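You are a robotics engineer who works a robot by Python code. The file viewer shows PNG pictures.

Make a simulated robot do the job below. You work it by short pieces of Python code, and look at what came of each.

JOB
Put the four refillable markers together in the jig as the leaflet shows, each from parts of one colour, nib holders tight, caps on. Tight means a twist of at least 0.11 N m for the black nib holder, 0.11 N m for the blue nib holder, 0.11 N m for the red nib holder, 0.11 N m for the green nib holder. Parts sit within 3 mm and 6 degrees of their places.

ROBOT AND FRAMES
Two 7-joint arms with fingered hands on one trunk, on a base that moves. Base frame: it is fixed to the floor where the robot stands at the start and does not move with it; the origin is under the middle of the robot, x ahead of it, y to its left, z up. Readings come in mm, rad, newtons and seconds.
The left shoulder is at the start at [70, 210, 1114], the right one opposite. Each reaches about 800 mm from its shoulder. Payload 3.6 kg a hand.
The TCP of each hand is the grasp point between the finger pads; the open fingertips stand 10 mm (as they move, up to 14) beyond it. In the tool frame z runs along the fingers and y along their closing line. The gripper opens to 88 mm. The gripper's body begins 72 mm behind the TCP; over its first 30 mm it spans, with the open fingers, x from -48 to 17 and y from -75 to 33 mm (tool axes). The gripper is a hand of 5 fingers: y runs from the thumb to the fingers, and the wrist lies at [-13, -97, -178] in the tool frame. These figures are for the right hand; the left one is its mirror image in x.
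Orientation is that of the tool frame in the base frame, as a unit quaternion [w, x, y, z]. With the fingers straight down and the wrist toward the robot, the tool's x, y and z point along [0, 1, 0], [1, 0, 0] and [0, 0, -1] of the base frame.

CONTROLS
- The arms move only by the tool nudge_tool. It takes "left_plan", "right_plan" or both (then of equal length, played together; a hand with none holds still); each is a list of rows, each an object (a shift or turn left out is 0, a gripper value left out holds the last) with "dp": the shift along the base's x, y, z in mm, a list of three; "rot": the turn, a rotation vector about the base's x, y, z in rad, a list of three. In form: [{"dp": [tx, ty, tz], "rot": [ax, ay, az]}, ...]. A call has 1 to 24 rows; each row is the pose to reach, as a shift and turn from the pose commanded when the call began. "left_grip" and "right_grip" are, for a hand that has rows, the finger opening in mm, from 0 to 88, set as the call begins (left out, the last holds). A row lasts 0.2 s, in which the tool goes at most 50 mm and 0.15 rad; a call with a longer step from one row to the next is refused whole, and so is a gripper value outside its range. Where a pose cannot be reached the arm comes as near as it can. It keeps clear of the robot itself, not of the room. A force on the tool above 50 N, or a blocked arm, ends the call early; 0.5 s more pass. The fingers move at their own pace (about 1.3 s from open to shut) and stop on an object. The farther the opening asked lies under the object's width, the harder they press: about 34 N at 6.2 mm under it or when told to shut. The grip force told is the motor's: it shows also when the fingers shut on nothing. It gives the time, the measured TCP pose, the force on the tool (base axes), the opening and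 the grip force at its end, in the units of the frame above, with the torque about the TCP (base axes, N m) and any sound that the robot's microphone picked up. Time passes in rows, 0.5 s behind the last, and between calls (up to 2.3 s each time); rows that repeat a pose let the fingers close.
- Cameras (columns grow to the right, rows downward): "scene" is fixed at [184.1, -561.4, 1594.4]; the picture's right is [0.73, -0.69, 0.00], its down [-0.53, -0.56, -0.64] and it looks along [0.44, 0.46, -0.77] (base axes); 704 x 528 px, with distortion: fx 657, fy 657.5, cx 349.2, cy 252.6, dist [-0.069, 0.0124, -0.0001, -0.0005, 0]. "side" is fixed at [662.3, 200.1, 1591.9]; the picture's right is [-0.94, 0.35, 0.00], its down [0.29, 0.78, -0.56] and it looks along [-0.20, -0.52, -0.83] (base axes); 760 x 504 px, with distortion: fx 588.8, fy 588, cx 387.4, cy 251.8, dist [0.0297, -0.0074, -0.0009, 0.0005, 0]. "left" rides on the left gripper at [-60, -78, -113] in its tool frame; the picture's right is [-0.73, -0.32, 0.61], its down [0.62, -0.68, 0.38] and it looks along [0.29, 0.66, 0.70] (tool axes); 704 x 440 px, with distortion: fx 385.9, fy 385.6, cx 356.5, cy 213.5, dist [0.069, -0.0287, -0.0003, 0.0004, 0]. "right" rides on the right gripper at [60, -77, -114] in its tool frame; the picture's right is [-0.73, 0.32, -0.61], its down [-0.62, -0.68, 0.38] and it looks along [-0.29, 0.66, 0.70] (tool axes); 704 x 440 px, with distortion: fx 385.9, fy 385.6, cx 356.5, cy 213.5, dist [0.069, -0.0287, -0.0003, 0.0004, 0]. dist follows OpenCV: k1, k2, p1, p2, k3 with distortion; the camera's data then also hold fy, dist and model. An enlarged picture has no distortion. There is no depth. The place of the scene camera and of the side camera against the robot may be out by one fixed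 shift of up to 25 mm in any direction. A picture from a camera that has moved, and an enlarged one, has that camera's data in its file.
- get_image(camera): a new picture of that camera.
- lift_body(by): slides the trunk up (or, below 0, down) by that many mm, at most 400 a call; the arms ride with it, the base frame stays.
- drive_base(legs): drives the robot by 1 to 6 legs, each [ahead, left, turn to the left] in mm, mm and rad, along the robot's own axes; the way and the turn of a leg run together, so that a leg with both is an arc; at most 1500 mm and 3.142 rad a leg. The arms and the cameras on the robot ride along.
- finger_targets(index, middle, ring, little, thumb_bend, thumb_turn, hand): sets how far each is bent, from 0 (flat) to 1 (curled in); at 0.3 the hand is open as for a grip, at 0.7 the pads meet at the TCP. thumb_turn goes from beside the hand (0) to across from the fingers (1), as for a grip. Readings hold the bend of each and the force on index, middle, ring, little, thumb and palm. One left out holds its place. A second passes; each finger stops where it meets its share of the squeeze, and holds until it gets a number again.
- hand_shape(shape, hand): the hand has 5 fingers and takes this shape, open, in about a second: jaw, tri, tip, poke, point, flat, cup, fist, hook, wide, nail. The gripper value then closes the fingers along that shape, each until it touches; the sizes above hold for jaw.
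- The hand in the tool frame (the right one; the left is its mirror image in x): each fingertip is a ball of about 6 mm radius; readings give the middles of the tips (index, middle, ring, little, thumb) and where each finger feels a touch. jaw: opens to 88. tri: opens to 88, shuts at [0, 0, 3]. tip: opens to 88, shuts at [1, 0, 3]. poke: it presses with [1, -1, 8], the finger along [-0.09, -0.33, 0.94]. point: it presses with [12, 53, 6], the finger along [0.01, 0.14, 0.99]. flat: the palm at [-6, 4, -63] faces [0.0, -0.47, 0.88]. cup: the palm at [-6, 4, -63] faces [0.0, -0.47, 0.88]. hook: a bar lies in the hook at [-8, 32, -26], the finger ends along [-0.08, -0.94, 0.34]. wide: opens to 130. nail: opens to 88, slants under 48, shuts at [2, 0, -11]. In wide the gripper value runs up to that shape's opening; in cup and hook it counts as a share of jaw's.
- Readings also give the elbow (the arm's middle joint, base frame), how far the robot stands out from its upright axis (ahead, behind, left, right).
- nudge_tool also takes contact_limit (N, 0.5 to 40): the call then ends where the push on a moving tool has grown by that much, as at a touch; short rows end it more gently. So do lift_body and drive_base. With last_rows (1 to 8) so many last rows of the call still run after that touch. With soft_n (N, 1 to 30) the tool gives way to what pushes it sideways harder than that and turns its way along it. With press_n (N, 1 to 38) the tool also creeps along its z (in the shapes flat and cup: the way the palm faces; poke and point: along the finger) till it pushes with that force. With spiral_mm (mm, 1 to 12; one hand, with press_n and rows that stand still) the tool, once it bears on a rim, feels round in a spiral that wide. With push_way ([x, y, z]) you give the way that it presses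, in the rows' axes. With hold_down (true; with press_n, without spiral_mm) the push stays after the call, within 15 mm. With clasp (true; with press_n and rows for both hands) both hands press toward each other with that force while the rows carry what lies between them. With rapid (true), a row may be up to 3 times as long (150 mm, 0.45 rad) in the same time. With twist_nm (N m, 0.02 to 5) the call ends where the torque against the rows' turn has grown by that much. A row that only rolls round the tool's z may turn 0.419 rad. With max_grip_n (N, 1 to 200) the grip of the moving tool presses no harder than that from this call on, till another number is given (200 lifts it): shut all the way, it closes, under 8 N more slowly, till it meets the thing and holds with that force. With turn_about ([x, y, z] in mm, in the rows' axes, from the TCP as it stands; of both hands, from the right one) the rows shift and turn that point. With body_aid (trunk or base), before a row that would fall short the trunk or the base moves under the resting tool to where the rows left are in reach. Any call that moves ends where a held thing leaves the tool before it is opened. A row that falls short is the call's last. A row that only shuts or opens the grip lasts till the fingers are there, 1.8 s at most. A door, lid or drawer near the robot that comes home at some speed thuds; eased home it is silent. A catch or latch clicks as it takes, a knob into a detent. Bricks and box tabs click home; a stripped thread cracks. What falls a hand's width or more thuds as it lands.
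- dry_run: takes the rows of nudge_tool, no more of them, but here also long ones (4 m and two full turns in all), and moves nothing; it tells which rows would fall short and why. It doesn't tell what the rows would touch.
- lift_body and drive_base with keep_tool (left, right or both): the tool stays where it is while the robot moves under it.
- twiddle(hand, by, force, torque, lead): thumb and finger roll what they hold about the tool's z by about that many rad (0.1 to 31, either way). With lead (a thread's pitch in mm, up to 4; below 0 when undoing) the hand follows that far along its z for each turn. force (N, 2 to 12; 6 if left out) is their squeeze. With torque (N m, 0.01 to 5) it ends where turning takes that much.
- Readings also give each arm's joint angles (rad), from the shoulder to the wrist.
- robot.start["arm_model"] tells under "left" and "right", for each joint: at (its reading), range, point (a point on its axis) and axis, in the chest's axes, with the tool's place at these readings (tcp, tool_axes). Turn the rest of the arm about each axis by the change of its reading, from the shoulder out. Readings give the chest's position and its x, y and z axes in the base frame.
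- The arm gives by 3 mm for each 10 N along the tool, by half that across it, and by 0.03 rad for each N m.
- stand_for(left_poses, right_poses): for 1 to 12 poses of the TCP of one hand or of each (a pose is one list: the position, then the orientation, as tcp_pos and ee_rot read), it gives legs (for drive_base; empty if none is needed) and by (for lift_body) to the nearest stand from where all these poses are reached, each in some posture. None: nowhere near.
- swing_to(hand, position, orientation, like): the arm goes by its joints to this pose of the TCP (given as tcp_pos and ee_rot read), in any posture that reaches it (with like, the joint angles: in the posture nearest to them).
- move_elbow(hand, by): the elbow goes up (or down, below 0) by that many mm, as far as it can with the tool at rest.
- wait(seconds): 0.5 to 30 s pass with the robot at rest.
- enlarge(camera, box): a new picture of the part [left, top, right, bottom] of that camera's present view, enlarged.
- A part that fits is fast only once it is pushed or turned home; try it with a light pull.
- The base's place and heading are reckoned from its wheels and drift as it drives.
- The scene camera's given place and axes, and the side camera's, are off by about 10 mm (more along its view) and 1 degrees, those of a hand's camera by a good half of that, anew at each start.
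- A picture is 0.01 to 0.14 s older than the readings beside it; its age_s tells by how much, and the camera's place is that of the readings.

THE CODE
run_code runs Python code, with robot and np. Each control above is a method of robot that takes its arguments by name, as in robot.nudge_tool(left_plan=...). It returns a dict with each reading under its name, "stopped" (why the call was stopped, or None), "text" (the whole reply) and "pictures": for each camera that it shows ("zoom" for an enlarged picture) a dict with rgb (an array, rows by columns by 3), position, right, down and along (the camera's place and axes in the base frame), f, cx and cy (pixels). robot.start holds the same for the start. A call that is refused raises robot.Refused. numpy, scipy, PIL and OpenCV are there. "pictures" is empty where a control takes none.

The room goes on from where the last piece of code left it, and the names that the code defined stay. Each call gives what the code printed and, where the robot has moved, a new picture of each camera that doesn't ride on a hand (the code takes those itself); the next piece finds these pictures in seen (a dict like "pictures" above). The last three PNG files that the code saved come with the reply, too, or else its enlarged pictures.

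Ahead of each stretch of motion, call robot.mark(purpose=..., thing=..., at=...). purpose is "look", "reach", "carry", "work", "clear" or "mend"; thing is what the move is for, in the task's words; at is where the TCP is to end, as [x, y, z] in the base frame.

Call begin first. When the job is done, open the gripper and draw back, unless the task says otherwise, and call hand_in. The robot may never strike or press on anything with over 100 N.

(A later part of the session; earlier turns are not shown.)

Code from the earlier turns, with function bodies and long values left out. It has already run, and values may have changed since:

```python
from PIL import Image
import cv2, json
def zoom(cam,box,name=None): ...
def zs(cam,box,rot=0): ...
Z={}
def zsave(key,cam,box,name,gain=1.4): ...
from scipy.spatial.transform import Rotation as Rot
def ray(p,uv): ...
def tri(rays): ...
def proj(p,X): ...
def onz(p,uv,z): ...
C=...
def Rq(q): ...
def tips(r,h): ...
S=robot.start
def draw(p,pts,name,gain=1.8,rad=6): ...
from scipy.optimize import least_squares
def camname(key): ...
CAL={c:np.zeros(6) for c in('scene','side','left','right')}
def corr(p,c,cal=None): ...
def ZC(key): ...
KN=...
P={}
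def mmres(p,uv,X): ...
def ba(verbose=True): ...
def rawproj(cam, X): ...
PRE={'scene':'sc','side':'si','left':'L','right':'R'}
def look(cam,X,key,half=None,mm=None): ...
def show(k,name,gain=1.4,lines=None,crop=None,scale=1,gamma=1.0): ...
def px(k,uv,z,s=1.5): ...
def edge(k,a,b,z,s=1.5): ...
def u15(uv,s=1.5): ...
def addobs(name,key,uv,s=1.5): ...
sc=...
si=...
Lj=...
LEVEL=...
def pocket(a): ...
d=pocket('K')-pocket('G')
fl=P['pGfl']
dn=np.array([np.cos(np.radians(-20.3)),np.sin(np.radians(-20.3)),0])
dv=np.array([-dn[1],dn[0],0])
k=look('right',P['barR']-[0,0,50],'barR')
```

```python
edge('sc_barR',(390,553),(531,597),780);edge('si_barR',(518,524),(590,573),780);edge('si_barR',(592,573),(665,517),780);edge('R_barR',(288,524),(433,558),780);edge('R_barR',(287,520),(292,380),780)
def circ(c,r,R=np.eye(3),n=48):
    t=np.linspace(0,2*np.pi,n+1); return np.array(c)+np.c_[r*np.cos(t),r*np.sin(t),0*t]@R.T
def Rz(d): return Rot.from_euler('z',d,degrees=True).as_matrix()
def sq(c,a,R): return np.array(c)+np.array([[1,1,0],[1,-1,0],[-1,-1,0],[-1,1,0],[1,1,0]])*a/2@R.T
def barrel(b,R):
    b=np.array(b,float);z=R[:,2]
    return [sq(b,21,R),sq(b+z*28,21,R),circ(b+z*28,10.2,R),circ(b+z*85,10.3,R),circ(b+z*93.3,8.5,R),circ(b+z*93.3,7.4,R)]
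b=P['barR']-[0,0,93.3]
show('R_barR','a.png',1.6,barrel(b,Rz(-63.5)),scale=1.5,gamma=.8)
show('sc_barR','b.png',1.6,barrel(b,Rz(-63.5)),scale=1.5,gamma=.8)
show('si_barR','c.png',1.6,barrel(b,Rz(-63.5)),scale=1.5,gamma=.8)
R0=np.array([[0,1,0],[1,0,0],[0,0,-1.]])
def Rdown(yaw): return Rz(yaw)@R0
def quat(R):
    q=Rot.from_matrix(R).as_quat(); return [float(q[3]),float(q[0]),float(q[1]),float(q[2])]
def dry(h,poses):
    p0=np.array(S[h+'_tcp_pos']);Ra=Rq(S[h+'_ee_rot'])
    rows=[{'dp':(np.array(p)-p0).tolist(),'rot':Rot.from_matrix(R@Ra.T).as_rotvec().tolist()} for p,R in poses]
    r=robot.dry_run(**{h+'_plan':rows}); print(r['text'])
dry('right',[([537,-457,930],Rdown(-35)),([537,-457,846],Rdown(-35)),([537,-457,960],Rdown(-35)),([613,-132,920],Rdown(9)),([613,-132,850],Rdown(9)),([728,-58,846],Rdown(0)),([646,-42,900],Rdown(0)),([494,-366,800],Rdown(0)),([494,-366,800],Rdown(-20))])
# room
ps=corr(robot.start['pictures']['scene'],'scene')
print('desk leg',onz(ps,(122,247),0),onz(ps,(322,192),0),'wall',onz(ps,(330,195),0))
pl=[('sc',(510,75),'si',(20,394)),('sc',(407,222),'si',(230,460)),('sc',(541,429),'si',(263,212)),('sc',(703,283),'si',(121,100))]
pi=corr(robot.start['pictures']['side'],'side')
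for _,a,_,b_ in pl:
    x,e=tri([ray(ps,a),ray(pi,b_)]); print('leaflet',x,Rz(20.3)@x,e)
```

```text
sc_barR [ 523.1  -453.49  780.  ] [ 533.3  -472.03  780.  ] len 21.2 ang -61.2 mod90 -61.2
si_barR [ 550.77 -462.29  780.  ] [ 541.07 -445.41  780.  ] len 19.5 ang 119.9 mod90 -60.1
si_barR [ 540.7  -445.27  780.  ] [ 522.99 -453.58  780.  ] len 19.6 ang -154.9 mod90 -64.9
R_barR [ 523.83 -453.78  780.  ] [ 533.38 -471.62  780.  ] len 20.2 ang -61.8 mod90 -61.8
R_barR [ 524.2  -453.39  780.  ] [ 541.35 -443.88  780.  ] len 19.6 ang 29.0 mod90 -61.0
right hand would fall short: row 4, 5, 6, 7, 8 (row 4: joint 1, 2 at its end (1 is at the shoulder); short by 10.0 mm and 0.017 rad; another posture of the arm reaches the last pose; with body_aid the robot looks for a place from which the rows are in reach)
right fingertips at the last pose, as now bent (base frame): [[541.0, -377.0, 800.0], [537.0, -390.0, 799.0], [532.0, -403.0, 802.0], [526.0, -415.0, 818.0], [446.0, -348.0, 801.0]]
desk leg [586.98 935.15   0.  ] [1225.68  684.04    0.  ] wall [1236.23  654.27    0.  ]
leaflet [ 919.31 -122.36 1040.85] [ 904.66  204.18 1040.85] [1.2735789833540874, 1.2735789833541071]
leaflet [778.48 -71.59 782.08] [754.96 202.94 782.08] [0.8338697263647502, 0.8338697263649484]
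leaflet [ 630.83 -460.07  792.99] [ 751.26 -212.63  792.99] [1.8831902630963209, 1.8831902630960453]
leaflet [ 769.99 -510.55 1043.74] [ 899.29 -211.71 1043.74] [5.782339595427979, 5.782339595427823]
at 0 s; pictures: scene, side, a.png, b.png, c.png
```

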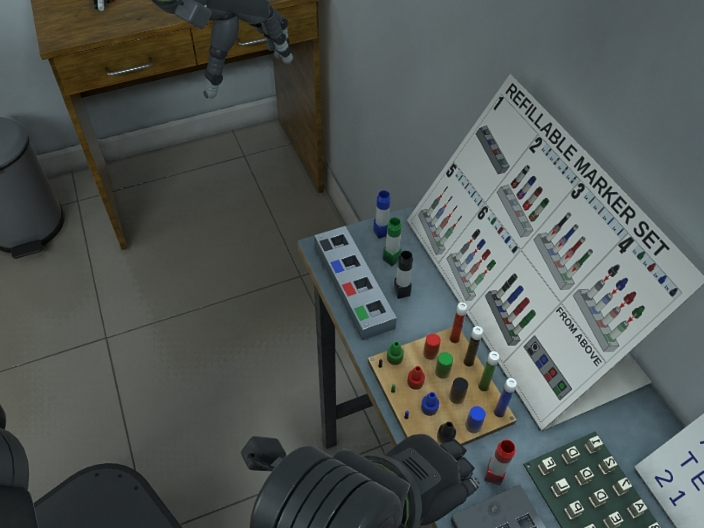

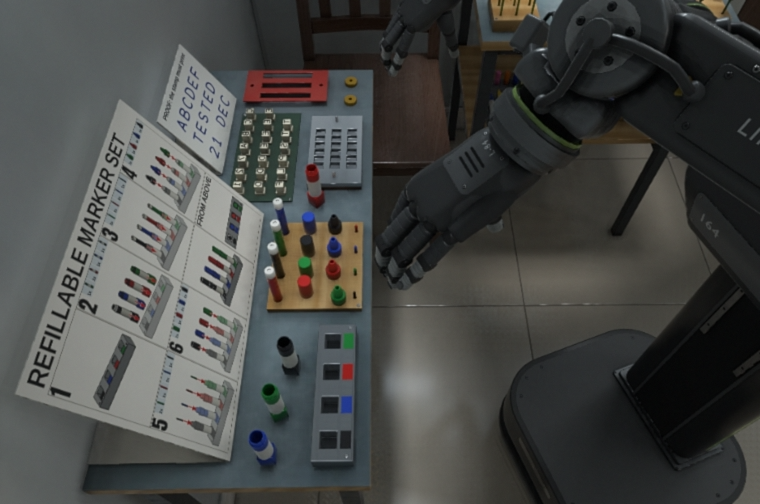

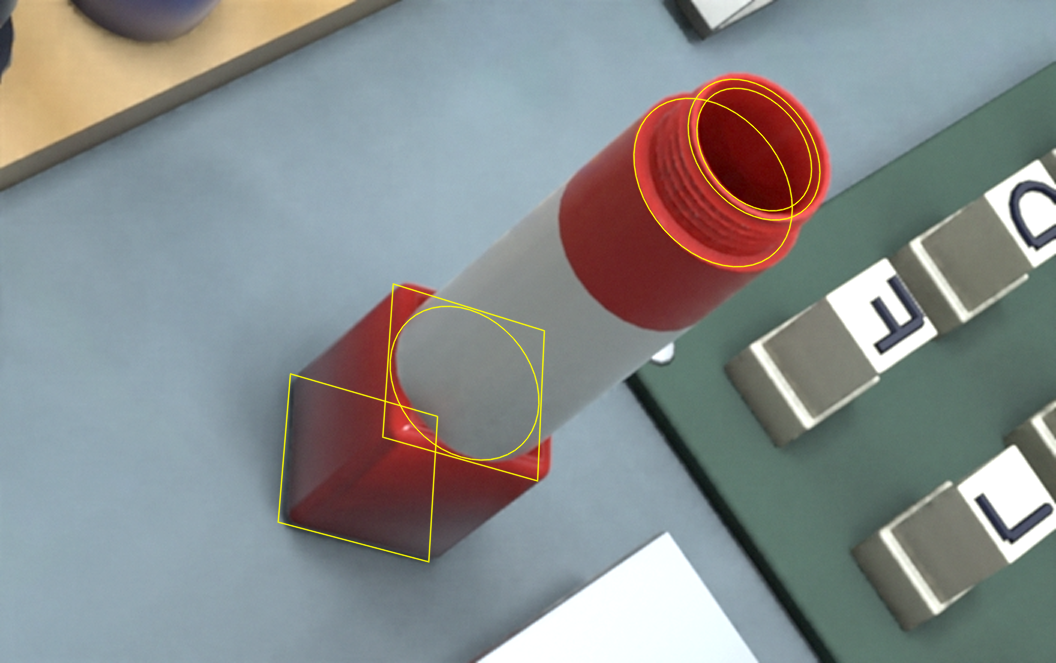

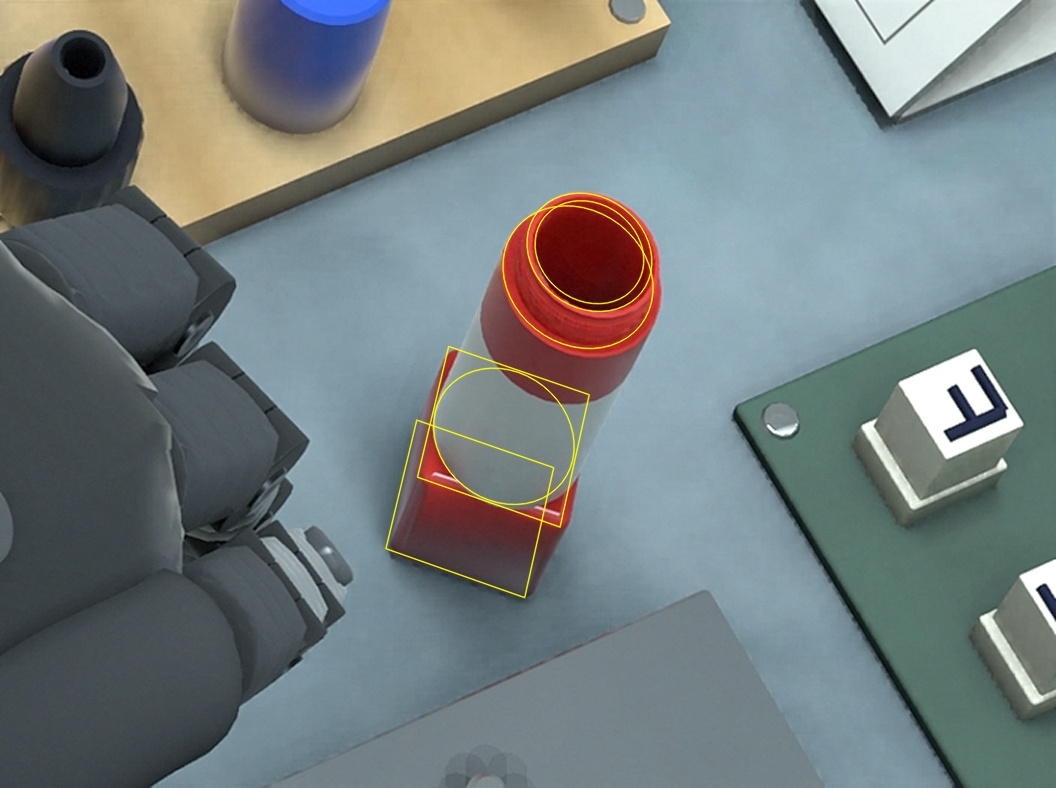

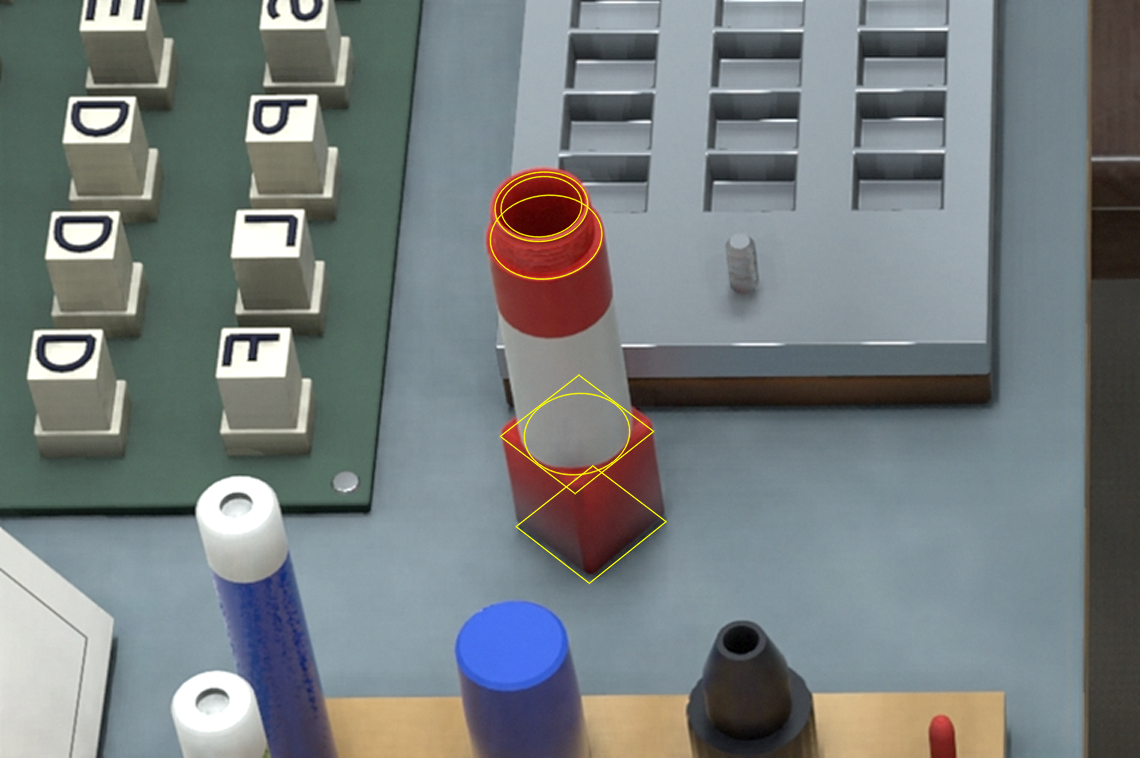

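```python
AM=robot.start['arm_model']
def fk(h,q,chest=np.array([2.1,-1.7,1113.7])):
    m=AM[h];R=np.eye(3);t=np.zeros(3);pts=[]
    for i in range(7):
        a=np.array(m['axis'][i]);a/=np.linalg.norm(a);p=np.array(m['point'][i]);pts.append(R@p+t+chest)
        Ri=Rot.from_rotvec(a*(q[i]-m['at'][i])).as_matrix(); t=R@(p-Ri@p)+t; R=R@Ri
    return R@np.array(m['tcp'])+t+chest,R@np.array(m['tool_axes']).T,np.array(pts)
def ik(h,p,R,q0,dz=0,w=0.5):
    lo,hi=np.array(AM[h]['range']).T; ch=np.array([2.1,-1.7,1113.7+dz]); mid=(lo+hi)/2
    def f(q):
        a,B,_=fk(h,q,ch); return np.r_[(a-p),300*Rot.from_matrix(B@R.T).as_rotvec(),w*((q-mid)/((hi-lo)/2))**3,0.05*(q-q0)]
    s=least_squares(f,np.clip(q0,lo+1e-3,hi-1e-3),bounds=(lo,hi)); return s.x,np.linalg.norm(s.fun[:6]),fk(h,s.x,ch)[2]
print(fk('right',S['right_joint angles'])[:2])
q0=np.array([0.3,0.6,0.5,1.5,1.2,-0.9,0.3])
for dz in (0,100):
  print('dz',dz)
  for p,y in [([537,-457,930],-35),([537,-457,846],-35),([613,-132,920],6),([613,-132,850],6),([728,-58,846],0),([646,-42,950],0),([646,-42,950],15),([494,-366,800],0),([494,-366,800],-20),([607,-407,960],-20)]:
    q,e,pts=ik('right',np.array(p),Rdown(y),q0,dz); print(p,y,q,round(e,1),'elbow',pts[3],'wrist',pts[5])
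```

```text
(array([ 349.36, -445.92, 1042.96]), array([[-0.,  1.,  0.],
       [ 1.,  0., -0.],
       [-0.,  0., -1.]]))
dz 0
[537, -457, 930] -35 [ 1.64  1.33 -1.68  1.74  1.   -1.22  1.14] 0.0 elbow [ 171.87 -500.88 1119.  ] wrist [ 450.41 -411.71 1107.84]
[537, -457, 846] -35 [ 1.25  1.29 -1.46  1.69  0.84 -1.09  1.23] 0.0 elbow [ 176.76 -497.4  1082.43] wrist [ 450.41 -411.7  1023.83]
[613, -132, 920] 6 [ 1.69  0.66 -1.79  1.64  1.1  -1.04  1.05] 0.0 elbow [ 329.42 -374.6  1139.45] wrist [ 517.94 -154.63 1097.84]
[613, -132, 850] 6 [ 1.46  0.65 -1.69  1.59  0.91 -1.01  1.07] 0.0 elbow [ 330.29 -372.23 1083.45] wrist [ 517.94 -154.62 1027.84]
[728, -58, 846] 0 [ 1.37  0.07 -1.45  0.65  0.96 -0.95  0.73] 0.0 elbow [ 372.81 -204.13 1057.16] wrist [ 631.1   -70.58 1023.85]
[646, -42, 950] 0 [ 1.8   0.31 -1.89  1.35  1.24 -1.07  1.19] 0.0 elbow [ 364.86 -277.28 1173.85] wrist [ 549.09  -54.56 1127.83]
[646, -42, 950] 15 [ 1.71  0.38 -1.74  1.35  1.25 -1.    0.85] 0.0 elbow [ 363.09 -298.51 1150.05] wrist [ 555.66  -79.22 1127.84]
[494, -366, 800] 0 [ 0.65  1.33 -0.97  1.91  0.85 -0.83  0.76] 0.0 elbow [ 141.42 -502.45 1048.14] wrist [ 397.1  -378.58  977.85]
[494, -366, 800] -20 [ 0.95  1.3  -1.32  1.97  0.65 -1.05  1.28] 0.0 elbow [ 162.98 -498.48 1058.23] wrist [ 398.64 -344.65  977.83]
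[607, -407, 960] -20 [ 1.72  1.11 -1.71  1.51  1.17 -1.11  0.86] 0.0 elbow [ 231.84 -471.48 1135.72] wrist [ 511.64 -385.67 1137.84]
dz 100
[537, -457, 930] -35 [ 1.18  1.28 -1.42  1.68  0.81 -1.07  1.24] 0.0 elbow [ 178.19 -495.9  1174.65] wrist [ 450.41 -411.7  1107.83]
[537, -457, 846] -35 [ 0.84  1.17 -1.22  1.54  0.65 -0.95  1.28] 0.0 elbow [ 185.15 -481.85 1125.7 ] wrist [ 450.41 -411.7  1023.83]
[613, -132, 920] 6 [ 1.36  0.64 -1.64  1.56  0.84 -0.99  1.06] 0.0 elbow [ 327.99 -369.02 1157.97] wrist [ 517.94 -154.63 1097.84]
[613, -132, 850] 6 [ 1.11  0.58 -1.47  1.44  0.67 -0.95  1.  ] 0.0 elbow [ 315.42 -354.49 1096.38] wrist [ 517.94 -154.63 1027.84]
[728, -58, 846] 0 [ 1.15 -0.21 -0.25  0.19 -0.09 -0.72  0.38] 7.1 elbow [ 353.91 -139.72 1117.16] wrist [ 623.45  -72.63 1024.94]
[646, -42, 950] 0 [ 1.52  0.31 -1.78  1.3   0.96 -1.04  1.23] 0.0 elbow [ 370.28 -276.59 1194.07] wrist [ 549.09  -54.56 1127.83]
[646, -42, 950] 15 [ 1.43  0.37 -1.62  1.31  0.99 -0.96  0.86] 0.0 elbow [ 362.99 -295.31 1170.8 ] wrist [ 555.66  -79.22 1127.84]
[494, -366, 800] 0 [ 0.34  1.12 -0.78  1.71  0.66 -0.72  0.7 ] 0.0 elbow [ 140.6  -477.44 1078.31] wrist [ 397.11 -378.58  977.85]
[494, -366, 800] -20 [ 0.54  1.13 -1.05  1.76  0.43 -0.93  1.28] 0.0 elbow [ 162.3  -476.3  1089.52] wrist [ 398.64 -344.65  977.83]
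[607, -407, 960] -20 [ 1.33  1.09 -1.48  1.48  0.97 -1.    0.92] 0.0 elbow [ 233.84 -468.57 1178.01] wrist [ 511.64 -385.67 1137.84]
at 0 s; pictures: none, as the robot has not moved
```

```python
ST=dict(robot.start)
CAMT={'left':(np.array([-60,-78,-113.]),np.array([[-0.73,-0.32,0.61],[0.62,-0.68,0.38],[0.29,0.66,0.70]]))}
best=[]
tgt=np.array([621,-109,875.]); cam=np.array([500,260,965.])
for yaw in range(-90,-20,5):
  for pit in range(10,70,5):
    for roll in (-30,-15,0,15,30):
      R=Rz(yaw)@Rot.from_euler('y',-pit,degrees=True).as_matrix()@Rot.from_euler('x',roll,degrees=True).as_matrix()@R0
      d=CAMT['left'][1]@(R.T@(tgt-cam)); uv=np.array([356+386*d[0]/d[2],213+386*d[1]/d[2]])
      if np.linalg.norm(uv-[490,170])<22:
        p=cam-R@CAMT['left'][0]; q,e,pts=ik('left',p,R,np.array([0.6,0.6,-0.8,1.7,0.5,-0.5,0.5]))
        print(yaw,pit,roll,uv.round(),p.round(),q,round(e,1),pts[3].round(),pts[5].round())
```

```text
-85 40 15 [478. 181.] [597. 148. 943.] [ 1.21  0.89 -1.33  1.36 -0.42  0.82  1.45] 0.0 [ 274.  431. 1045.] [ 547.  331. 1015.]
-80 40 15 [502. 154.] [607. 157. 943.] [ 1.19  0.91 -1.3   1.39 -0.45  0.74  1.49] 0.0 [ 268.  436. 1043.] [ 541.  335. 1015.]
-70 40 0 [486. 162.] [602. 156. 929.] [ 0.81  0.7  -0.62  1.32  2.09 -1.03 -1.18] 0.0 [265. 395. 962.] [ 549.  337. 1003.]
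-60 40 -15 [477. 179.] [595. 153. 920.] [ 0.81  0.68 -0.63  1.27  2.15 -1.07 -1.07] 0.0 [267. 390. 959.] [554. 340. 986.]
-55 40 -15 [510. 163.] [604. 162. 920.] [ 0.76  0.68 -0.56  1.3   2.07 -1.01 -1.  ] 0.0 [260. 391. 951.] [547. 345. 986.]
-45 35 -30 [494. 167.] [594. 160. 905.] [ 0.76  0.68 -0.59  1.26  2.1  -1.04 -0.84] 0.0 [260. 390. 950.] [548. 346. 970.]
at 0 s; pictures: none, as the robot has not moved
```

```python
from scipy.spatial.transform import Slerp
CMD={h:(np.array(S[h+'_tcp_pos'],float),Rq(S[h+'_ee_rot'])) for h in('left','right')}
LOG=[]
def upd(r):
    ST.update({k:v for k,v in r.items() if k not in('pictures',)}); LOG.append({k:v for k,v in r.items() if k!='pictures'}); return r
def pose(h='right'): return np.array(ST[h+'_tcp_pos'],float),Rq(ST[h+'_ee_rot'])
def path(p0,Ra,way,R1=None,step=40,rstep=0.12,blend=25,ease=True,turn=(0,1),nmin=1):
    """rows along a polyline with rounded corners, eased at both ends; the turn is spread over the part 'turn' of the way"""
    pts=[np.array(p0,float)]+[np.array(w,float) for w in way]; cur=[pts[0]]
    for i in range(1,len(pts)-1):
        a,b,c=pts[i-1],pts[i],pts[i+1]; la,lc=np.linalg.norm(b-a),np.linalg.norm(c-b)
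        if la<1e-6 or lc<1e-6: continue
        A=b+(a-b)/la*min(blend,la*0.5);B=b+(c-b)/lc*min(blend,lc*0.5)
        for t in np.linspace(0,1,12): cur.append((1-t)**2*A+2*t*(1-t)*b+t*t*B)
    cur.append(pts[-1]); cur=np.array(cur); s=np.r_[0,np.cumsum(np.linalg.norm(np.diff(cur,axis=0),axis=1))]+np.arange(len(cur))*1e-9
    rv=np.zeros(3) if R1 is None else Rot.from_matrix(R1@Ra.T).as_rotvec()
    for n in range(nmin,200):
        t=np.arange(1,n+1)/n
        if ease and n>2:
            w=np.minimum(1,np.minimum(np.arange(1,n+1),np.arange(n,0,-1))/2.6); t=np.cumsum(w)/w.sum()
        X=np.c_[[np.interp(t*s[-1],s,cur[:,i]) for i in range(3)]].T-pts[0]
        tt=np.clip((t-turn[0])/(turn[1]-turn[0]),0,1)
        if np.max(np.linalg.norm(np.diff(np.r_[[[0,0,0]],X],axis=0),axis=1))<=step and np.max(np.diff(np.r_[0,tt]))*np.linalg.norm(rv)<=rstep: break
    return [{'dp':x.tolist(),'rot':(rv*a).tolist()} for x,a in zip(X,tt)]
RL=Rz(-70)@Rot.from_euler('y',-40,degrees=True).as_matrix()@R0
pL=np.array([600,165,935.])
rows=path(*CMD['left'],[[540,120,1120],pL],RL,step=45,blend=80)
print(len(rows)); print(robot.dry_run(left_plan=rows)['text'])
q=np.array(S['left_joint angles'])
for r_ in rows[::2]+rows[-1:]:
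    q,e,pts=ik('left',CMD['left'][0]+r_['dp'],Rot.from_rotvec(r_['rot']).as_matrix()@CMD['left'][1],q); print(q,round(e,1),pts[3].round())
```

```text
14
every row is in reach
left fingertips at the last pose, as now bent (base frame): [[607.0, 128.0, 965.0], [621.0, 131.0, 965.0], [633.0, 138.0, 967.0], [641.0, 153.0, 978.0], [586.0, 201.0, 902.0]]
[ 2.5   0.16 -1.98  1.45  1.91 -1.23  1.16] 0.0 [ 262.  232. 1354.]
[ 2.38  0.44 -1.87  1.71  1.66 -1.12  1.13] 0.0 [ 276.  317. 1317.]
[ 2.15  0.74 -1.7   1.89  1.47 -1.02  0.93] 0.0 [ 278.  397. 1245.]
[ 1.8   0.96 -1.45  1.94  1.44 -0.87  0.57] 0.0 [ 264.  445. 1162.]
[ 1.36  1.02 -1.14  1.87  1.6  -0.73  0.05] 0.0 [ 251.  458. 1088.]
[ 0.94  0.9  -0.75  1.68  1.84 -0.81 -0.58] 0.0 [ 250.  437. 1008.]
[ 0.82  0.75 -0.63  1.4   2.07 -0.99 -1.08] 0.0 [259. 408. 971.]
[ 0.83  0.73 -0.63  1.33  2.12 -1.03 -1.19] 0.0 [263. 402. 968.]
at 0 s; pictures: scene, side
```

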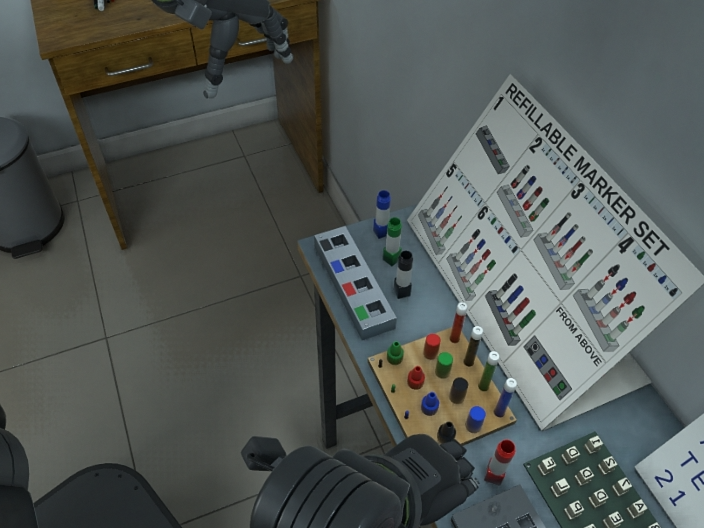

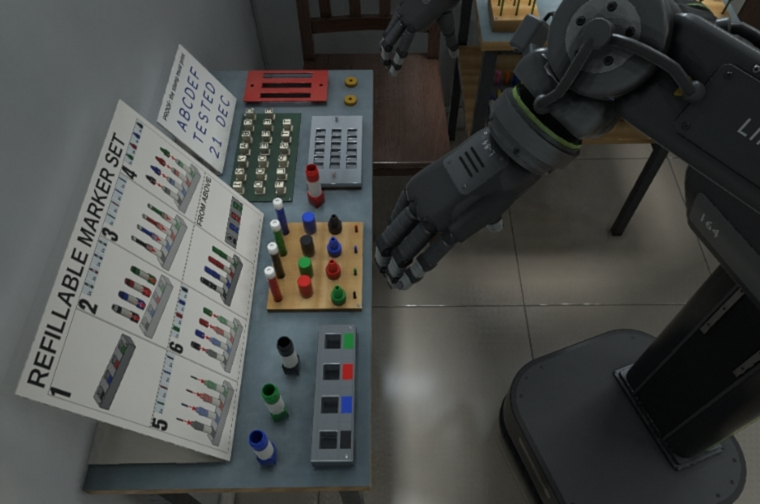

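```python
def brief(r,h='right'):
    print('t',r['time_s'],'stop:',r['stopped'],'| p',r[h+'_tcp_pos'],'F',r[h+'_force'],'T',r[h+'_wrist_torque'],'gap',r[h+'_finger_gap'],'grip',r[h+'_grip_force'],'ff',r[h+'_finger forces'])
def run(h,rows,**kw):
    r=upd(robot.nudge_tool(**{h+'_plan':rows},**kw))
    p,R=CMD[h]
    if r['stopped'] is None and not any(k in kw for k in('press_n','soft_n')):
        CMD[h]=(p+np.array(rows[-1].get('dp',[0,0,0])),Rot.from_rotvec(rows[-1].get('rot',[0,0,0])).as_matrix()@R)
    else: CMD[h]=pose(h)
    brief(r,h); return r
robot.mark(purpose='clear',thing='left hand, out of the way of the jig',at=pL.tolist())
r=run('left',rows); print(r['text'])
qa=np.array(ST['right_joint angles']); pT=np.array([537,-457,965.]); 
qb,e,_=ik('right',pT,Rdown(-35),q0); print(qb,e)
for t in np.linspace(0,1,11):
    a,B,pts=fk('right',qa+(qb-qa)*t); print(a.round(),B[:,2],pts[3].round())
k=look('left',[615,-105,850],'jig1',mm=330); show(k,'a.png',1.2,scale=1.5)
```

```text
t 4.2 stop: None | p [598.8, 166.5, 935.1] F [0.4, 0.3, 0.5] T [-0.01, -0.01, -0.03] gap 87.8 grip 0.1 ff [0.1, 0.0, 0.0, 0.0, 0.0, 0.0]
time_s: 4.2
left_tcp_pos: [598.8, 166.5, 935.1]
left_ee_rot: [0.335, 0.926, 0.165, 0.059]
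left_force: [0.4, 0.3, 0.5]
left_wrist_torque: [-0.01, -0.01, -0.03]
left_finger_gap: 87.8
left_grip_force: 0.1
left_shape: jaw
left_bend: [0.3, 0.3, 0.3, 0.3, 0.3, 0.97]
left_finger forces: [0.1, 0.0, 0.0, 0.0, 0.0, 0.0]
left_fingertips: [[-4.8, 48.7, 2.3], [9.5, 49.4, 2.7], [23.5, 49.6, 0.0], [35.6, 48.2, -16.4], [0.6, -49.7, 1.2]]
left_joint angles: [1.084, 0.888, -1.126, 1.337, 2.548, -0.857, -1.391]
left_elbow: [264.4, 429.5, 1022.1]
right_tcp_pos: [350.9, -447.5, 1039.9]
right_ee_rot: [-0.002, 0.707, 0.707, 0.0]
right_force: [0.5, 0.6, -0.4]
right_wrist_torque: [0.04, 0.02, -0.02]
right_finger_gap: 87.6
right_grip_force: 0.0
right_shape: jaw
right_bend: [0.3, 0.3, 0.3, 0.3, 0.3, 0.97]
right_finger forces: [0.1, 0.0, 0.0, 0.0, 0.1, 0.1]
right_fingertips: [[5.2, 49.3, 2.6], [-8.8, 50.2, 2.8], [-23.5, 50.5, 0.3], [-36.3, 47.4, -15.8], [0.3, -50.6, 1.0]]
right_joint angles: [-1.159, 1.218, 1.655, 2.189, 1.559, -1.414, 0.271]
right_elbow: [-4.3, -506.4, 1082.7]
left joints allow a turn about the tool's z of: [0.698, -0.698]
trunk travel left (down, up): [-650.0, 290.0]
robot x, y, heading: [-1.9, -0.1, -0.003]
stands out: [650.0, 267.0, 503.0, 567.0]
chest position: [2.5, 0.1, 1113.7]
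chest axes: [[1.0, 0.0, -0.0019], [0.0, 1.0, 0.0005], [0.0019, -0.0005, 1.0]]
[ 1.81  1.32 -1.77  1.73  1.07 -1.27  1.1 ] 0.0014320998515227905
[ 349. -447. 1043.] [ 0. -0. -1.] [  -3. -508. 1085.]
[ 372. -438. 1017.] [ 0.    0.12 -0.99] [  17. -509. 1059.]
[ 398. -422.  996.] [-0.01  0.22 -0.98] [  43. -508. 1041.]
[ 426. -402.  979.] [-0.02  0.28 -0.96] [  72. -507. 1031.]
[ 452. -382.  967.] [-0.04  0.31 -0.95] [ 101. -505. 1030.]
[ 476. -367.  959.] [-0.06  0.3  -0.95] [ 127. -503. 1037.]
[ 497. -360.  954.] [-0.07  0.27 -0.96] [ 150. -501. 1050.]
[ 514. -365.  952.] [-0.06  0.22 -0.97] [ 166. -500. 1069.]
[ 527. -383.  953.] [-0.05  0.15 -0.99] [ 175. -499. 1091.]
[ 536. -415.  957.] [-0.03  0.08 -1.  ] [ 177. -499. 1113.]
[ 537. -457.  965.] [ 0.  0. -1.] [ 172. -500. 1134.]
at 4 s; pictures: scene, side, a.png
```

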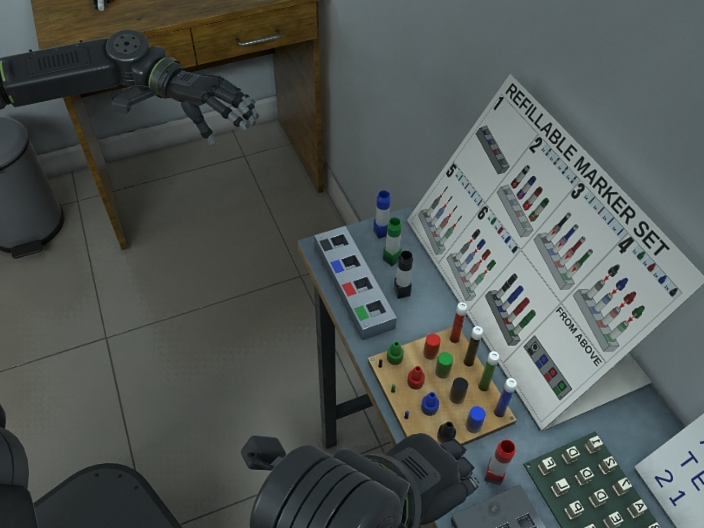

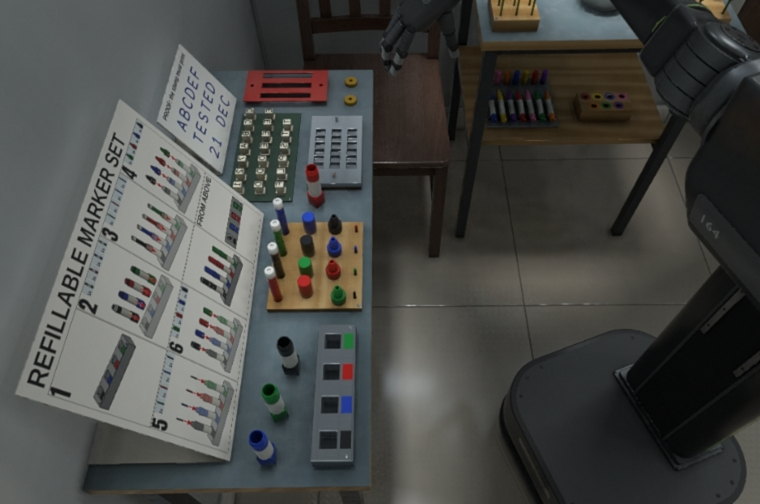

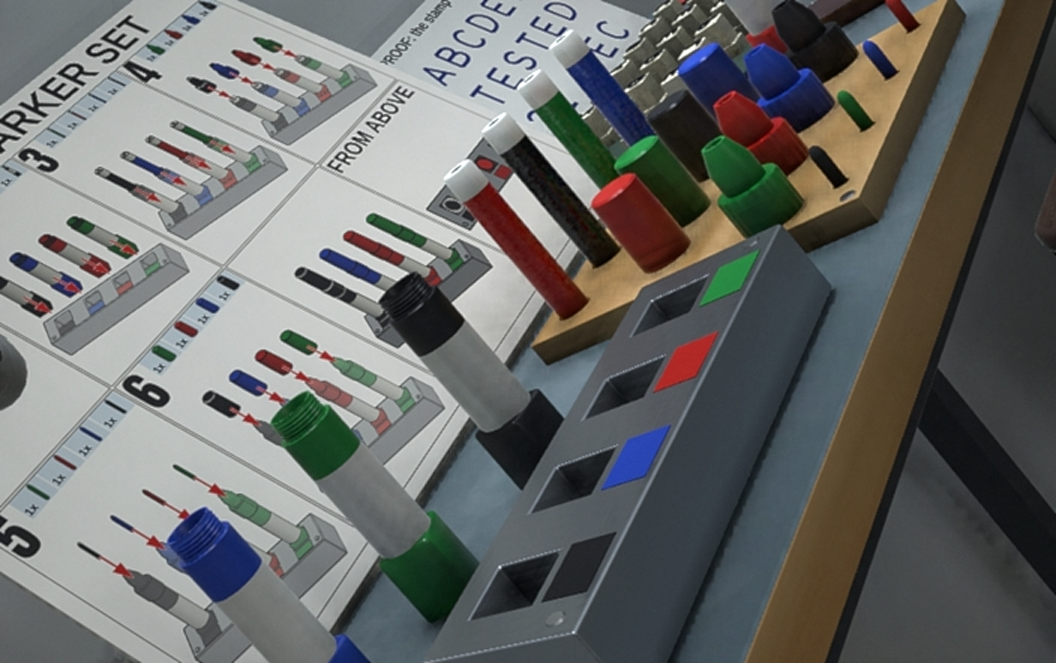

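```python
for n,l in {'lG':[(756,251),(722,267),(699,306),(737,290)],'lR':[(715,333),(677,349),(653,392),(694,376)],'lB':[(670,425),(629,443),(603,490),(646,474)],'lK':[(616,532),(569,547),(539,601),(590,587)]}.items():
    for c,uv in zip(('nr','fr','fl','nl'),l): addobs(n+c,'L_jig1',uv)
for n,uv in {'jscrewK':(555,619),'carR':(459,172),'carK':(496,125),'carG':(531,81),'carB':(562,42),'tscrew':(847,196),'barK':(402,286),'barG':(292,404),'barB':(188,521)}.items(): addobs(n,'L_jig1',uv)
robot.mark(purpose='reach',thing='red barrel',at=[537,-457,846])
r=upd(robot.hand_shape(shape='tri',hand='right')); print(r['right_fingertips'],r['right_bend'])
r=upd(robot.swing_to(hand='right',position=pT.tolist(),orientation=quat(Rdown(-35)),like=qb.tolist())); print(r['text'])
CMD['right']=(pT.copy(),Rdown(-35))
p=robot.get_image(camera='right')['pictures']['right']; Image.fromarray(p['rgb']).save('a.png')
k=look('right',P['barR']-[0,0,40],'barR2',mm=220); show(k,'b.png',1.3,scale=1.5)
k=look('side',pose()[0]+[0,0,20],'hand1',mm=220); show(k,'c.png',1.8,scale=1.5,gamma=.8)
```

```text
[[7.2, 49.2, 2.3], [-6.8, 49.5, 2.8], [-21.3, -4.9, -44.7], [-31.3, -7.8, -46.1], [0.3, -50.6, 1.0]] [0.31, 0.3, 0.93, 0.92, 0.33, 0.97]
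time_s: 9.6
left_tcp_pos: [598.8, 166.6, 935.2]
left_ee_rot: [0.335, 0.926, 0.165, 0.058]
left_force: [0.2, -0.3, 0.5]
left_wrist_torque: [-0.02, 0.01, 0.01]
left_finger_gap: 87.8
left_grip_force: 0.2
left_shape: jaw
left_bend: [0.3, 0.3, 0.3, 0.3, 0.3, 0.97]
left_finger forces: [0.0, 0.0, 0.1, 0.0, 0.0, 0.1]
left_fingertips: [[-4.8, 48.7, 2.3], [9.5, 49.4, 2.7], [23.5, 49.6, 0.0], [35.6, 48.2, -16.4], [0.6, -49.7, 1.2]]
left_joint angles: [1.073, 0.888, -1.119, 1.34, 2.546, -0.855, -1.395]
left_elbow: [264.1, 428.5, 1023.3]
right_tcp_pos: [537.1, -457.8, 963.9]
right_ee_rot: [-0.003, 0.887, 0.462, 0.001]
right_force: [-0.2, -0.2, -0.5]
right_wrist_torque: [0.02, 0.04, -0.01]
right_finger_gap: 86.4
right_grip_force: 0.1
right_shape: tri
right_bend: [0.31, 0.3, 0.95, 0.96, 0.3, 0.97]
right_finger forces: [0.0, 0.1, 0.0, 0.0, 0.1, 0.0]
right_fingertips: [[7.2, 49.2, 2.3], [-6.8, 49.5, 2.8], [-21.0, -5.1, -47.8], [-31.0, -6.4, -51.0], [0.3, -50.6, 1.0]]
right_joint angles: [1.705, 1.333, -1.646, 1.742, 1.052, -1.29, 1.087]
right_elbow: [169.5, -498.9, 1127.6]
trunk travel left (down, up): [-650.0, 290.0]
robot x, y, heading: [-1.9, -0.1, -0.003]
stands out: [650.0, 267.0, 503.0, 564.0]
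chest position: [3.4, -0.9, 1116.3]
chest axes: [[1.0, 0.0, -0.0028], [0.0, 1.0, 0.0004], [0.0028, -0.0004, 1.0]]
at 10 s; pictures: scene, side, a.png, b.png, c.png
```

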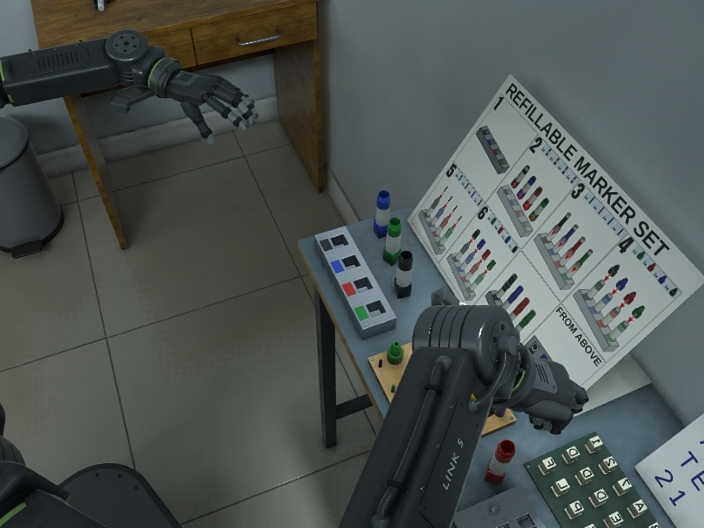

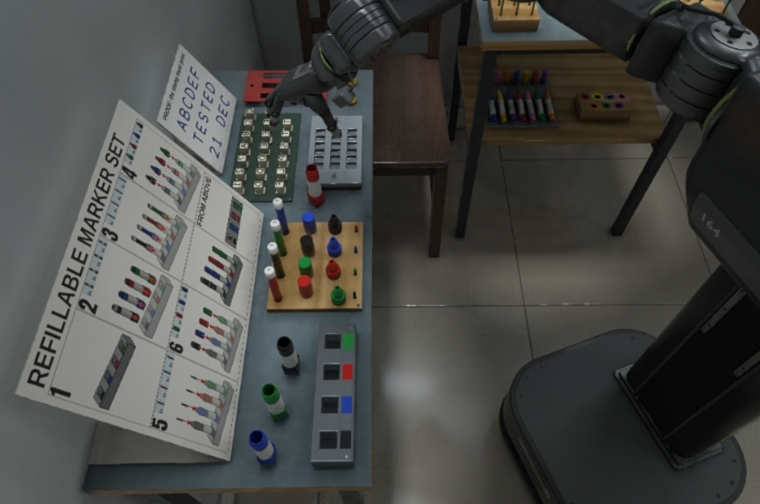

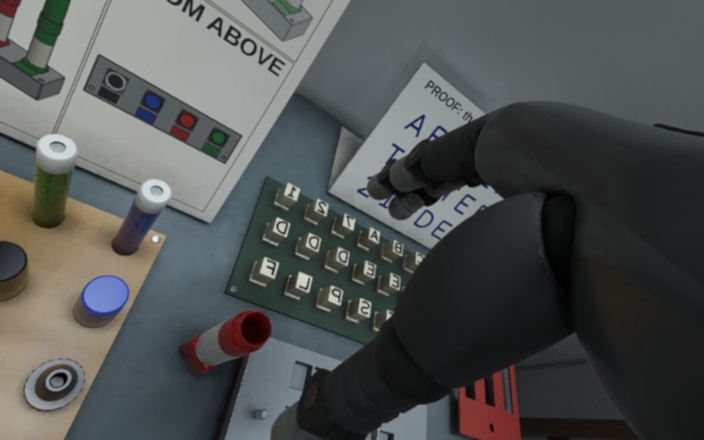

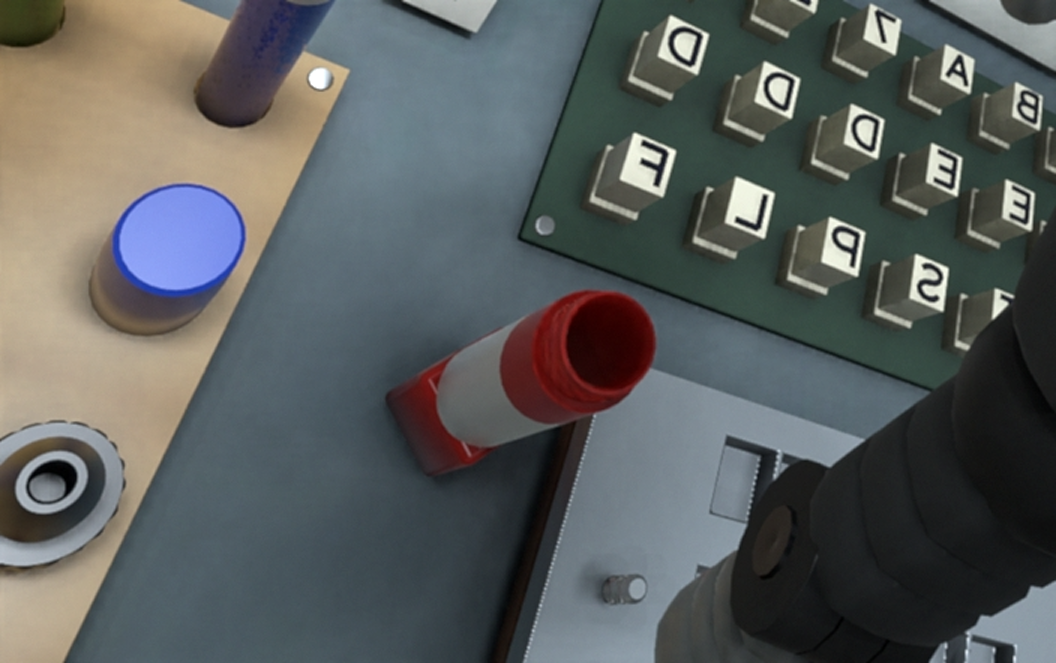

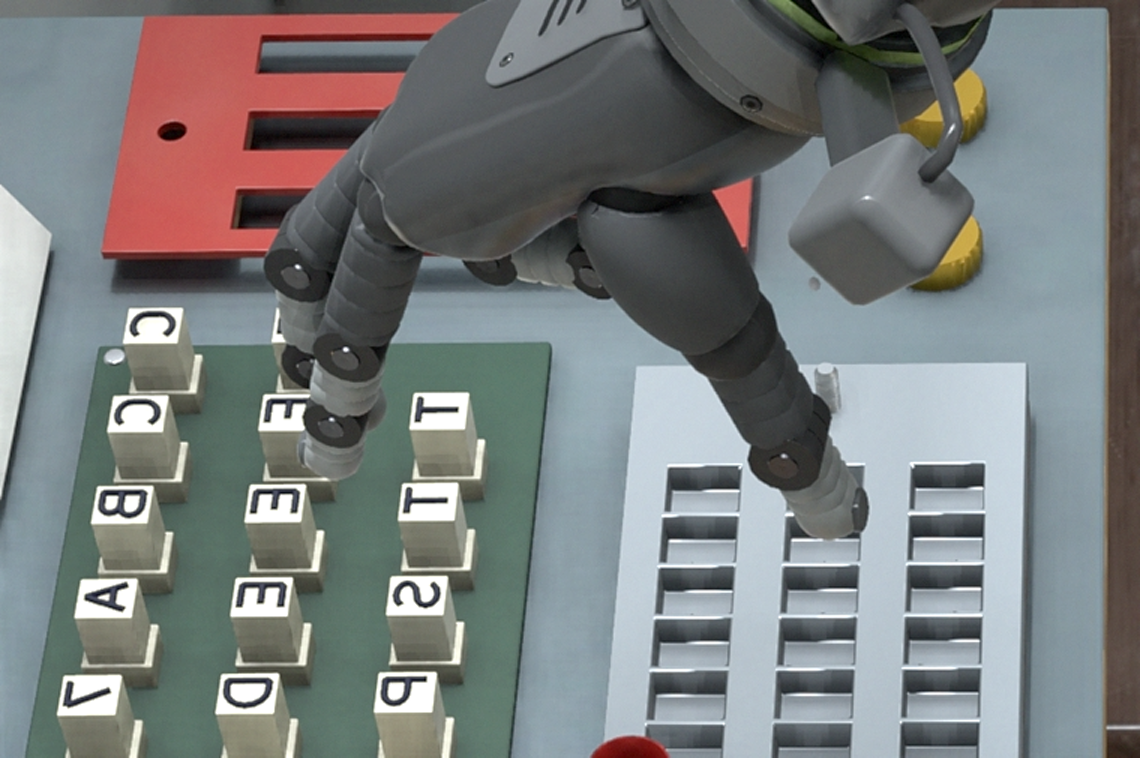

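```python
C['barR']=[('R_tray',(569,348))]
for k_,uv in (('sc_barR',(594,255)),('si_barR',(541,204)),('R_barR',(761,148)),('R_barR2',(610,339))): addobs('barR',k_,uv)
addobs('capB','R_barR2',(179,240));addobs('holK','R_barR2',(51,482));addobs('tcorner2','R_barR2',(350,70))
addobs('tscrew2','R_barR2',(320,78));addobs('tscrew2','sc_tray',(511,321),1);addobs('tscrew2','R_tray',(508,297),1)
addobs('gscrew','R_barR2',(544,225));addobs('gscrew','sc_barR',(781,419));addobs('gscrew','si_barR',(345,482))
addobs('pin','R_barR2',(636,588));addobs('pin','si_barR',(740,242))
addobs('capB','si_barR',(511,645));addobs('holK','si_barR',(740,639));addobs('holK','sc_barR',(82,57));addobs('carB','si_barR',(236,503))
LEVEL.append(['tscrew','tscrew2'])
tr=tips(ST,'right'); KN+=[('si_hand1',u15((830,509)),tr[4],1.2),('si_hand1',u15((333,449)),tr[0],1.2)]
NUI={}
def poseid(key):
    c=camname(key)
    return None if c in('scene','side') else (c,)+tuple(np.round(Z[key]['position'],1))
def ZC(key):
    c=camname(key); return corr(Z[key],c,{c:CAL[c]+NUI.get(poseid(key),0)})
def ba(verbose=True,sp=0.6,sr=2.0):
    from scipy.sparse import lil_matrix
    names=[k for k in C if len(C[k])>=2]; cams=list(CAL); ni={k:i for i,k in enumerate(names)}
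    obs=[(a,uv,ni[k],None,0.3) for k in names for a,uv in C[k]]+[(a,uv,-1,X,s) for a,uv,X,s in KN]
    pids=sorted({poseid(o[0]) for o in obs}-{None}); pi_={p:i for i,p in enumerate(pids)}
    n=len(obs); Rm=np.zeros((n,3,3));O=np.zeros((n,3));xy=np.zeros((n,2));Xk=np.zeros((n,3))
    for i,(a,uv,j,X,s) in enumerate(obs):
        p=Z[a];U,_,Vt=np.linalg.svd(np.array([p['right'],p['down'],p['along']],float).T);Rm[i]=U@Vt;O[i]=p['position'];xy[i]=[(uv[0]-p['cx'])/p['f'],(uv[1]-p['cy'])/p['f']]
        if X is not None: Xk[i]=X
    J=np.array([o[2] for o in obs]);sg=np.array([o[4] for o in obs]);ci=np.array([cams.index(camname(o[0])) for o in obs]);pj=np.array([pi_.get(poseid(o[0]),-1) for o in obs])
    npn=len(names);npp=len(pids)
    x0=np.concatenate([CAL[c] for c in cams]+[P[k] if k in P else tri([ray(ZC(a),uv) for a,uv in C[k]])[0] for k in names]+[NUI.get(p,np.zeros(6)) for p in pids]+[np.zeros(3)])
    Rs=[np.array([Z[a]['right'],Z[a]['down'],Z[a]['along']]).T for a in('sc_jig','si_jig')]
    lv=[[ni[k] for k in g if k in ni] for g in LEVEL]
    def f(x):
        cal=x[:24].reshape(4,6);X=x[24:24+3*npn].reshape(-1,3);nu=x[24+3*npn:-3].reshape(-1,6);sh=x[-3:]
        k=cal[ci]+np.r_[nu,np.zeros((1,6))][pj]; W=np.where((J>=0)[:,None],X[J],Xk)
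        v=np.einsum('nji,nj->ni',Rm,W-O)-k[:,:3]; v=Rot.from_rotvec(-k[:,3:]/1000).apply(v)
        r=[((v[:,:2]-xy*v[:,2:])/sg[:,None]).ravel()]
        for g in lv: r.append((X[g,2]-X[g,2].mean())/0.25)
        for i in(0,1): r+=[(Rs[i]@cal[i,:3]-sh)/8,cal[i,3:]/12]
        for i in(2,3): r+=[cal[i,:3]/4,cal[i,3:]/7]
        r+=[(nu/np.r_[[sp]*3,[sr]*3]).ravel(),sh/14]
        return np.concatenate(r)
    s=least_squares(f,x0,loss='soft_l1',f_scale=2.);x=s.x
    for i,c in enumerate(cams): CAL[c]=x[6*i:6*i+6]
    for i,k in enumerate(names): P[k]=x[24+3*i:27+3*i]
    for i,p in enumerate(pids): NUI[p]=x[24+3*npn+6*i:30+3*npn+6*i]
    sd=np.sqrt(np.diag(np.linalg.inv(s.jac.T@s.jac)))
    print('cost %.1f n %d'%(s.cost,len(s.fun)))
    if verbose:
        for i,c in enumerate(cams): print(c,CAL[c],'sd',sd[6*i:6*i+6])
        for p in pids: print([p[0]]+[float(v) for v in p[1:]],NUI[p])
        e=np.linalg.norm(s.fun[:2*n].reshape(-1,2),axis=1)*sg
        print('worst',[(names[J[i]] if J[i]>=0 else 'tip',obs[i][0],round(float(e[i]),1)) for i in np.argsort(-e/sg)[:6]])
        for k in verbose if isinstance(verbose,list) else []: print(k,P[k],'sd',sd[24+3*ni[k]:27+3*ni[k]])
ba(['barR','barK','barB','barG','holK','jGf'])
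for a in 'KBRG': print(a,pocket(a))
```

```text
cost 138.0 n 558
scene [ -8.52 -10.56 -19.4    4.22   3.72  -8.94] sd [2.1  1.67 1.35 1.67 2.52 1.62]
side [ 6.45 -8.49 -8.04 -1.14  4.13  8.24] sd [1.78 1.56 1.33 1.78 2.16 2.1 ]
left [-1.48  3.   -9.13  6.68 -3.54  1.43] sd [0.85 0.99 1.05 2.57 2.2  1.85]
right [ 0.86  1.76  6.74  0.03 -8.25 -2.26] sd [0.91 0.91 0.88 2.76 2.93 2.29]
['left', 435.5, -106.5, 1313.5] [ 0.35  0.14  0.14 -0.08  0.65  0.12]
['left', 497.4, 269.6, 974.1] [-0.39 -0.08 -0.28  0.58 -0.95 -0.01]
['right', 273.6, -388.4, 1153.6] [ 0.31 -0.38  0.03  1.36 -1.   -1.04]
['right', 508.3, -364.8, 1078.2] [-0.28  0.43  0.09 -1.35  0.4   0.84]
worst [('lKnl', 'L_jig1', 1.2), ('barK', 'L_jig1', 1.1), ('lKfr', 'L_jig1', 1.0), ('tcorner3', 'si_tray2', 1.0), ('lGnr', 'L_jig1', 0.9), ('lBfr', 'L_jig1', 0.9)]
barR [ 537.63 -458.01  875.04] sd [0.62 0.71 0.79]
barK [ 663.54 -170.55  874.95] sd [0.68 0.64 0.79]
barB [728.84 -59.35 875.2 ] sd [0.83 0.75 0.8 ]
barG [ 699.38 -112.56  875.  ] sd [0.76 0.68 0.8 ]
holK [ 527.15 -381.45  832.27] sd [0.61 0.64 0.84]
jGf [ 607.52 -210.65  811.26] sd [0.71 0.64 0.88]
K [647.03 -43.17 811.9 ]
B [630.55 -87.99 811.91]
R [ 613.9  -132.95  811.95]
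G [ 596.95 -177.79  811.91]
at 10 s; pictures: none, as the robot has not moved
```

```python
def go(way,R=None,grip=None,hold=0,step=40,blend=25,turn=(0,1),ease=True,nmin=1,rstep=0.12,**kw):
    """move the right TCP through absolute points, reckoned from the measured pose"""
    if np.ndim(way)==1: way=[way]
    p,Ra=pose(); rows=path(p,Ra,way,R,step=step,blend=blend,turn=turn,ease=ease,nmin=nmin,rstep=rstep); rows+=[rows[-1]]*hold
    assert len(rows)<=24,len(rows)
    if grip is not None: kw['right_grip']=grip
    r=run('right',rows,**kw)
    p2,R2=pose(); print('   rows',len(rows),'err',p2-way[-1],'rot err mrad',1000*Rot.from_matrix(R2@(Ra if R is None else R).T).as_rotvec())
    return r
def still(n=1,**kw): return run('right',[{'dp':[0,0,0]}]*n,**kw)
def tipcirc(p_,h='right',idx=(0,1,4)):
    R=np.array([p_['right'],p_['down'],p_['along']]).T; return [circ(t,6,R) for t in tips(ST,h)[list(idx)]]
r=go([P['barR'][0],P['barR'][1],848],Rdown(-35),grip=44,step=30)
print(r['right_fingertips'])
b=P['barR']-[0,0,93.4]
k=look('right',P['barR']-[0,0,35],'g1',mm=130); show(k,'a.png',1.5,barrel(b,Rz(-61.7))+tipcirc(ZC(k)),scale=1.5,gamma=.8)
k=look('side',P['barR']-[0,0,35],'g1'); show(k,'b.png',1.8,barrel(b,Rz(-61.7))+tipcirc(ZC(k)),scale=1.5,gamma=.8)
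```

```text
t 12.2 stop: None | p [538.5, -457.4, 849.0] F [-0.5, -0.5, 0.6] T [-0.03, 0.02, -0.03] gap 43.5 grip 0.0 ff [0.0, 0.0, 0.0, 0.0, 0.0, 0.0]
   rows 6 err [0.87 0.61 1.  ] rot err mrad [-6.32  3.48  3.15]
[[6.7, 26.6, 2.7], [-7.3, 27.8, 3.4], [-20.8, -6.6, -45.6], [-30.5, -7.1, -52.6], [0.0, -28.9, 2.1]]
at 12 s; pictures: scene, side, a.png, b.png
```

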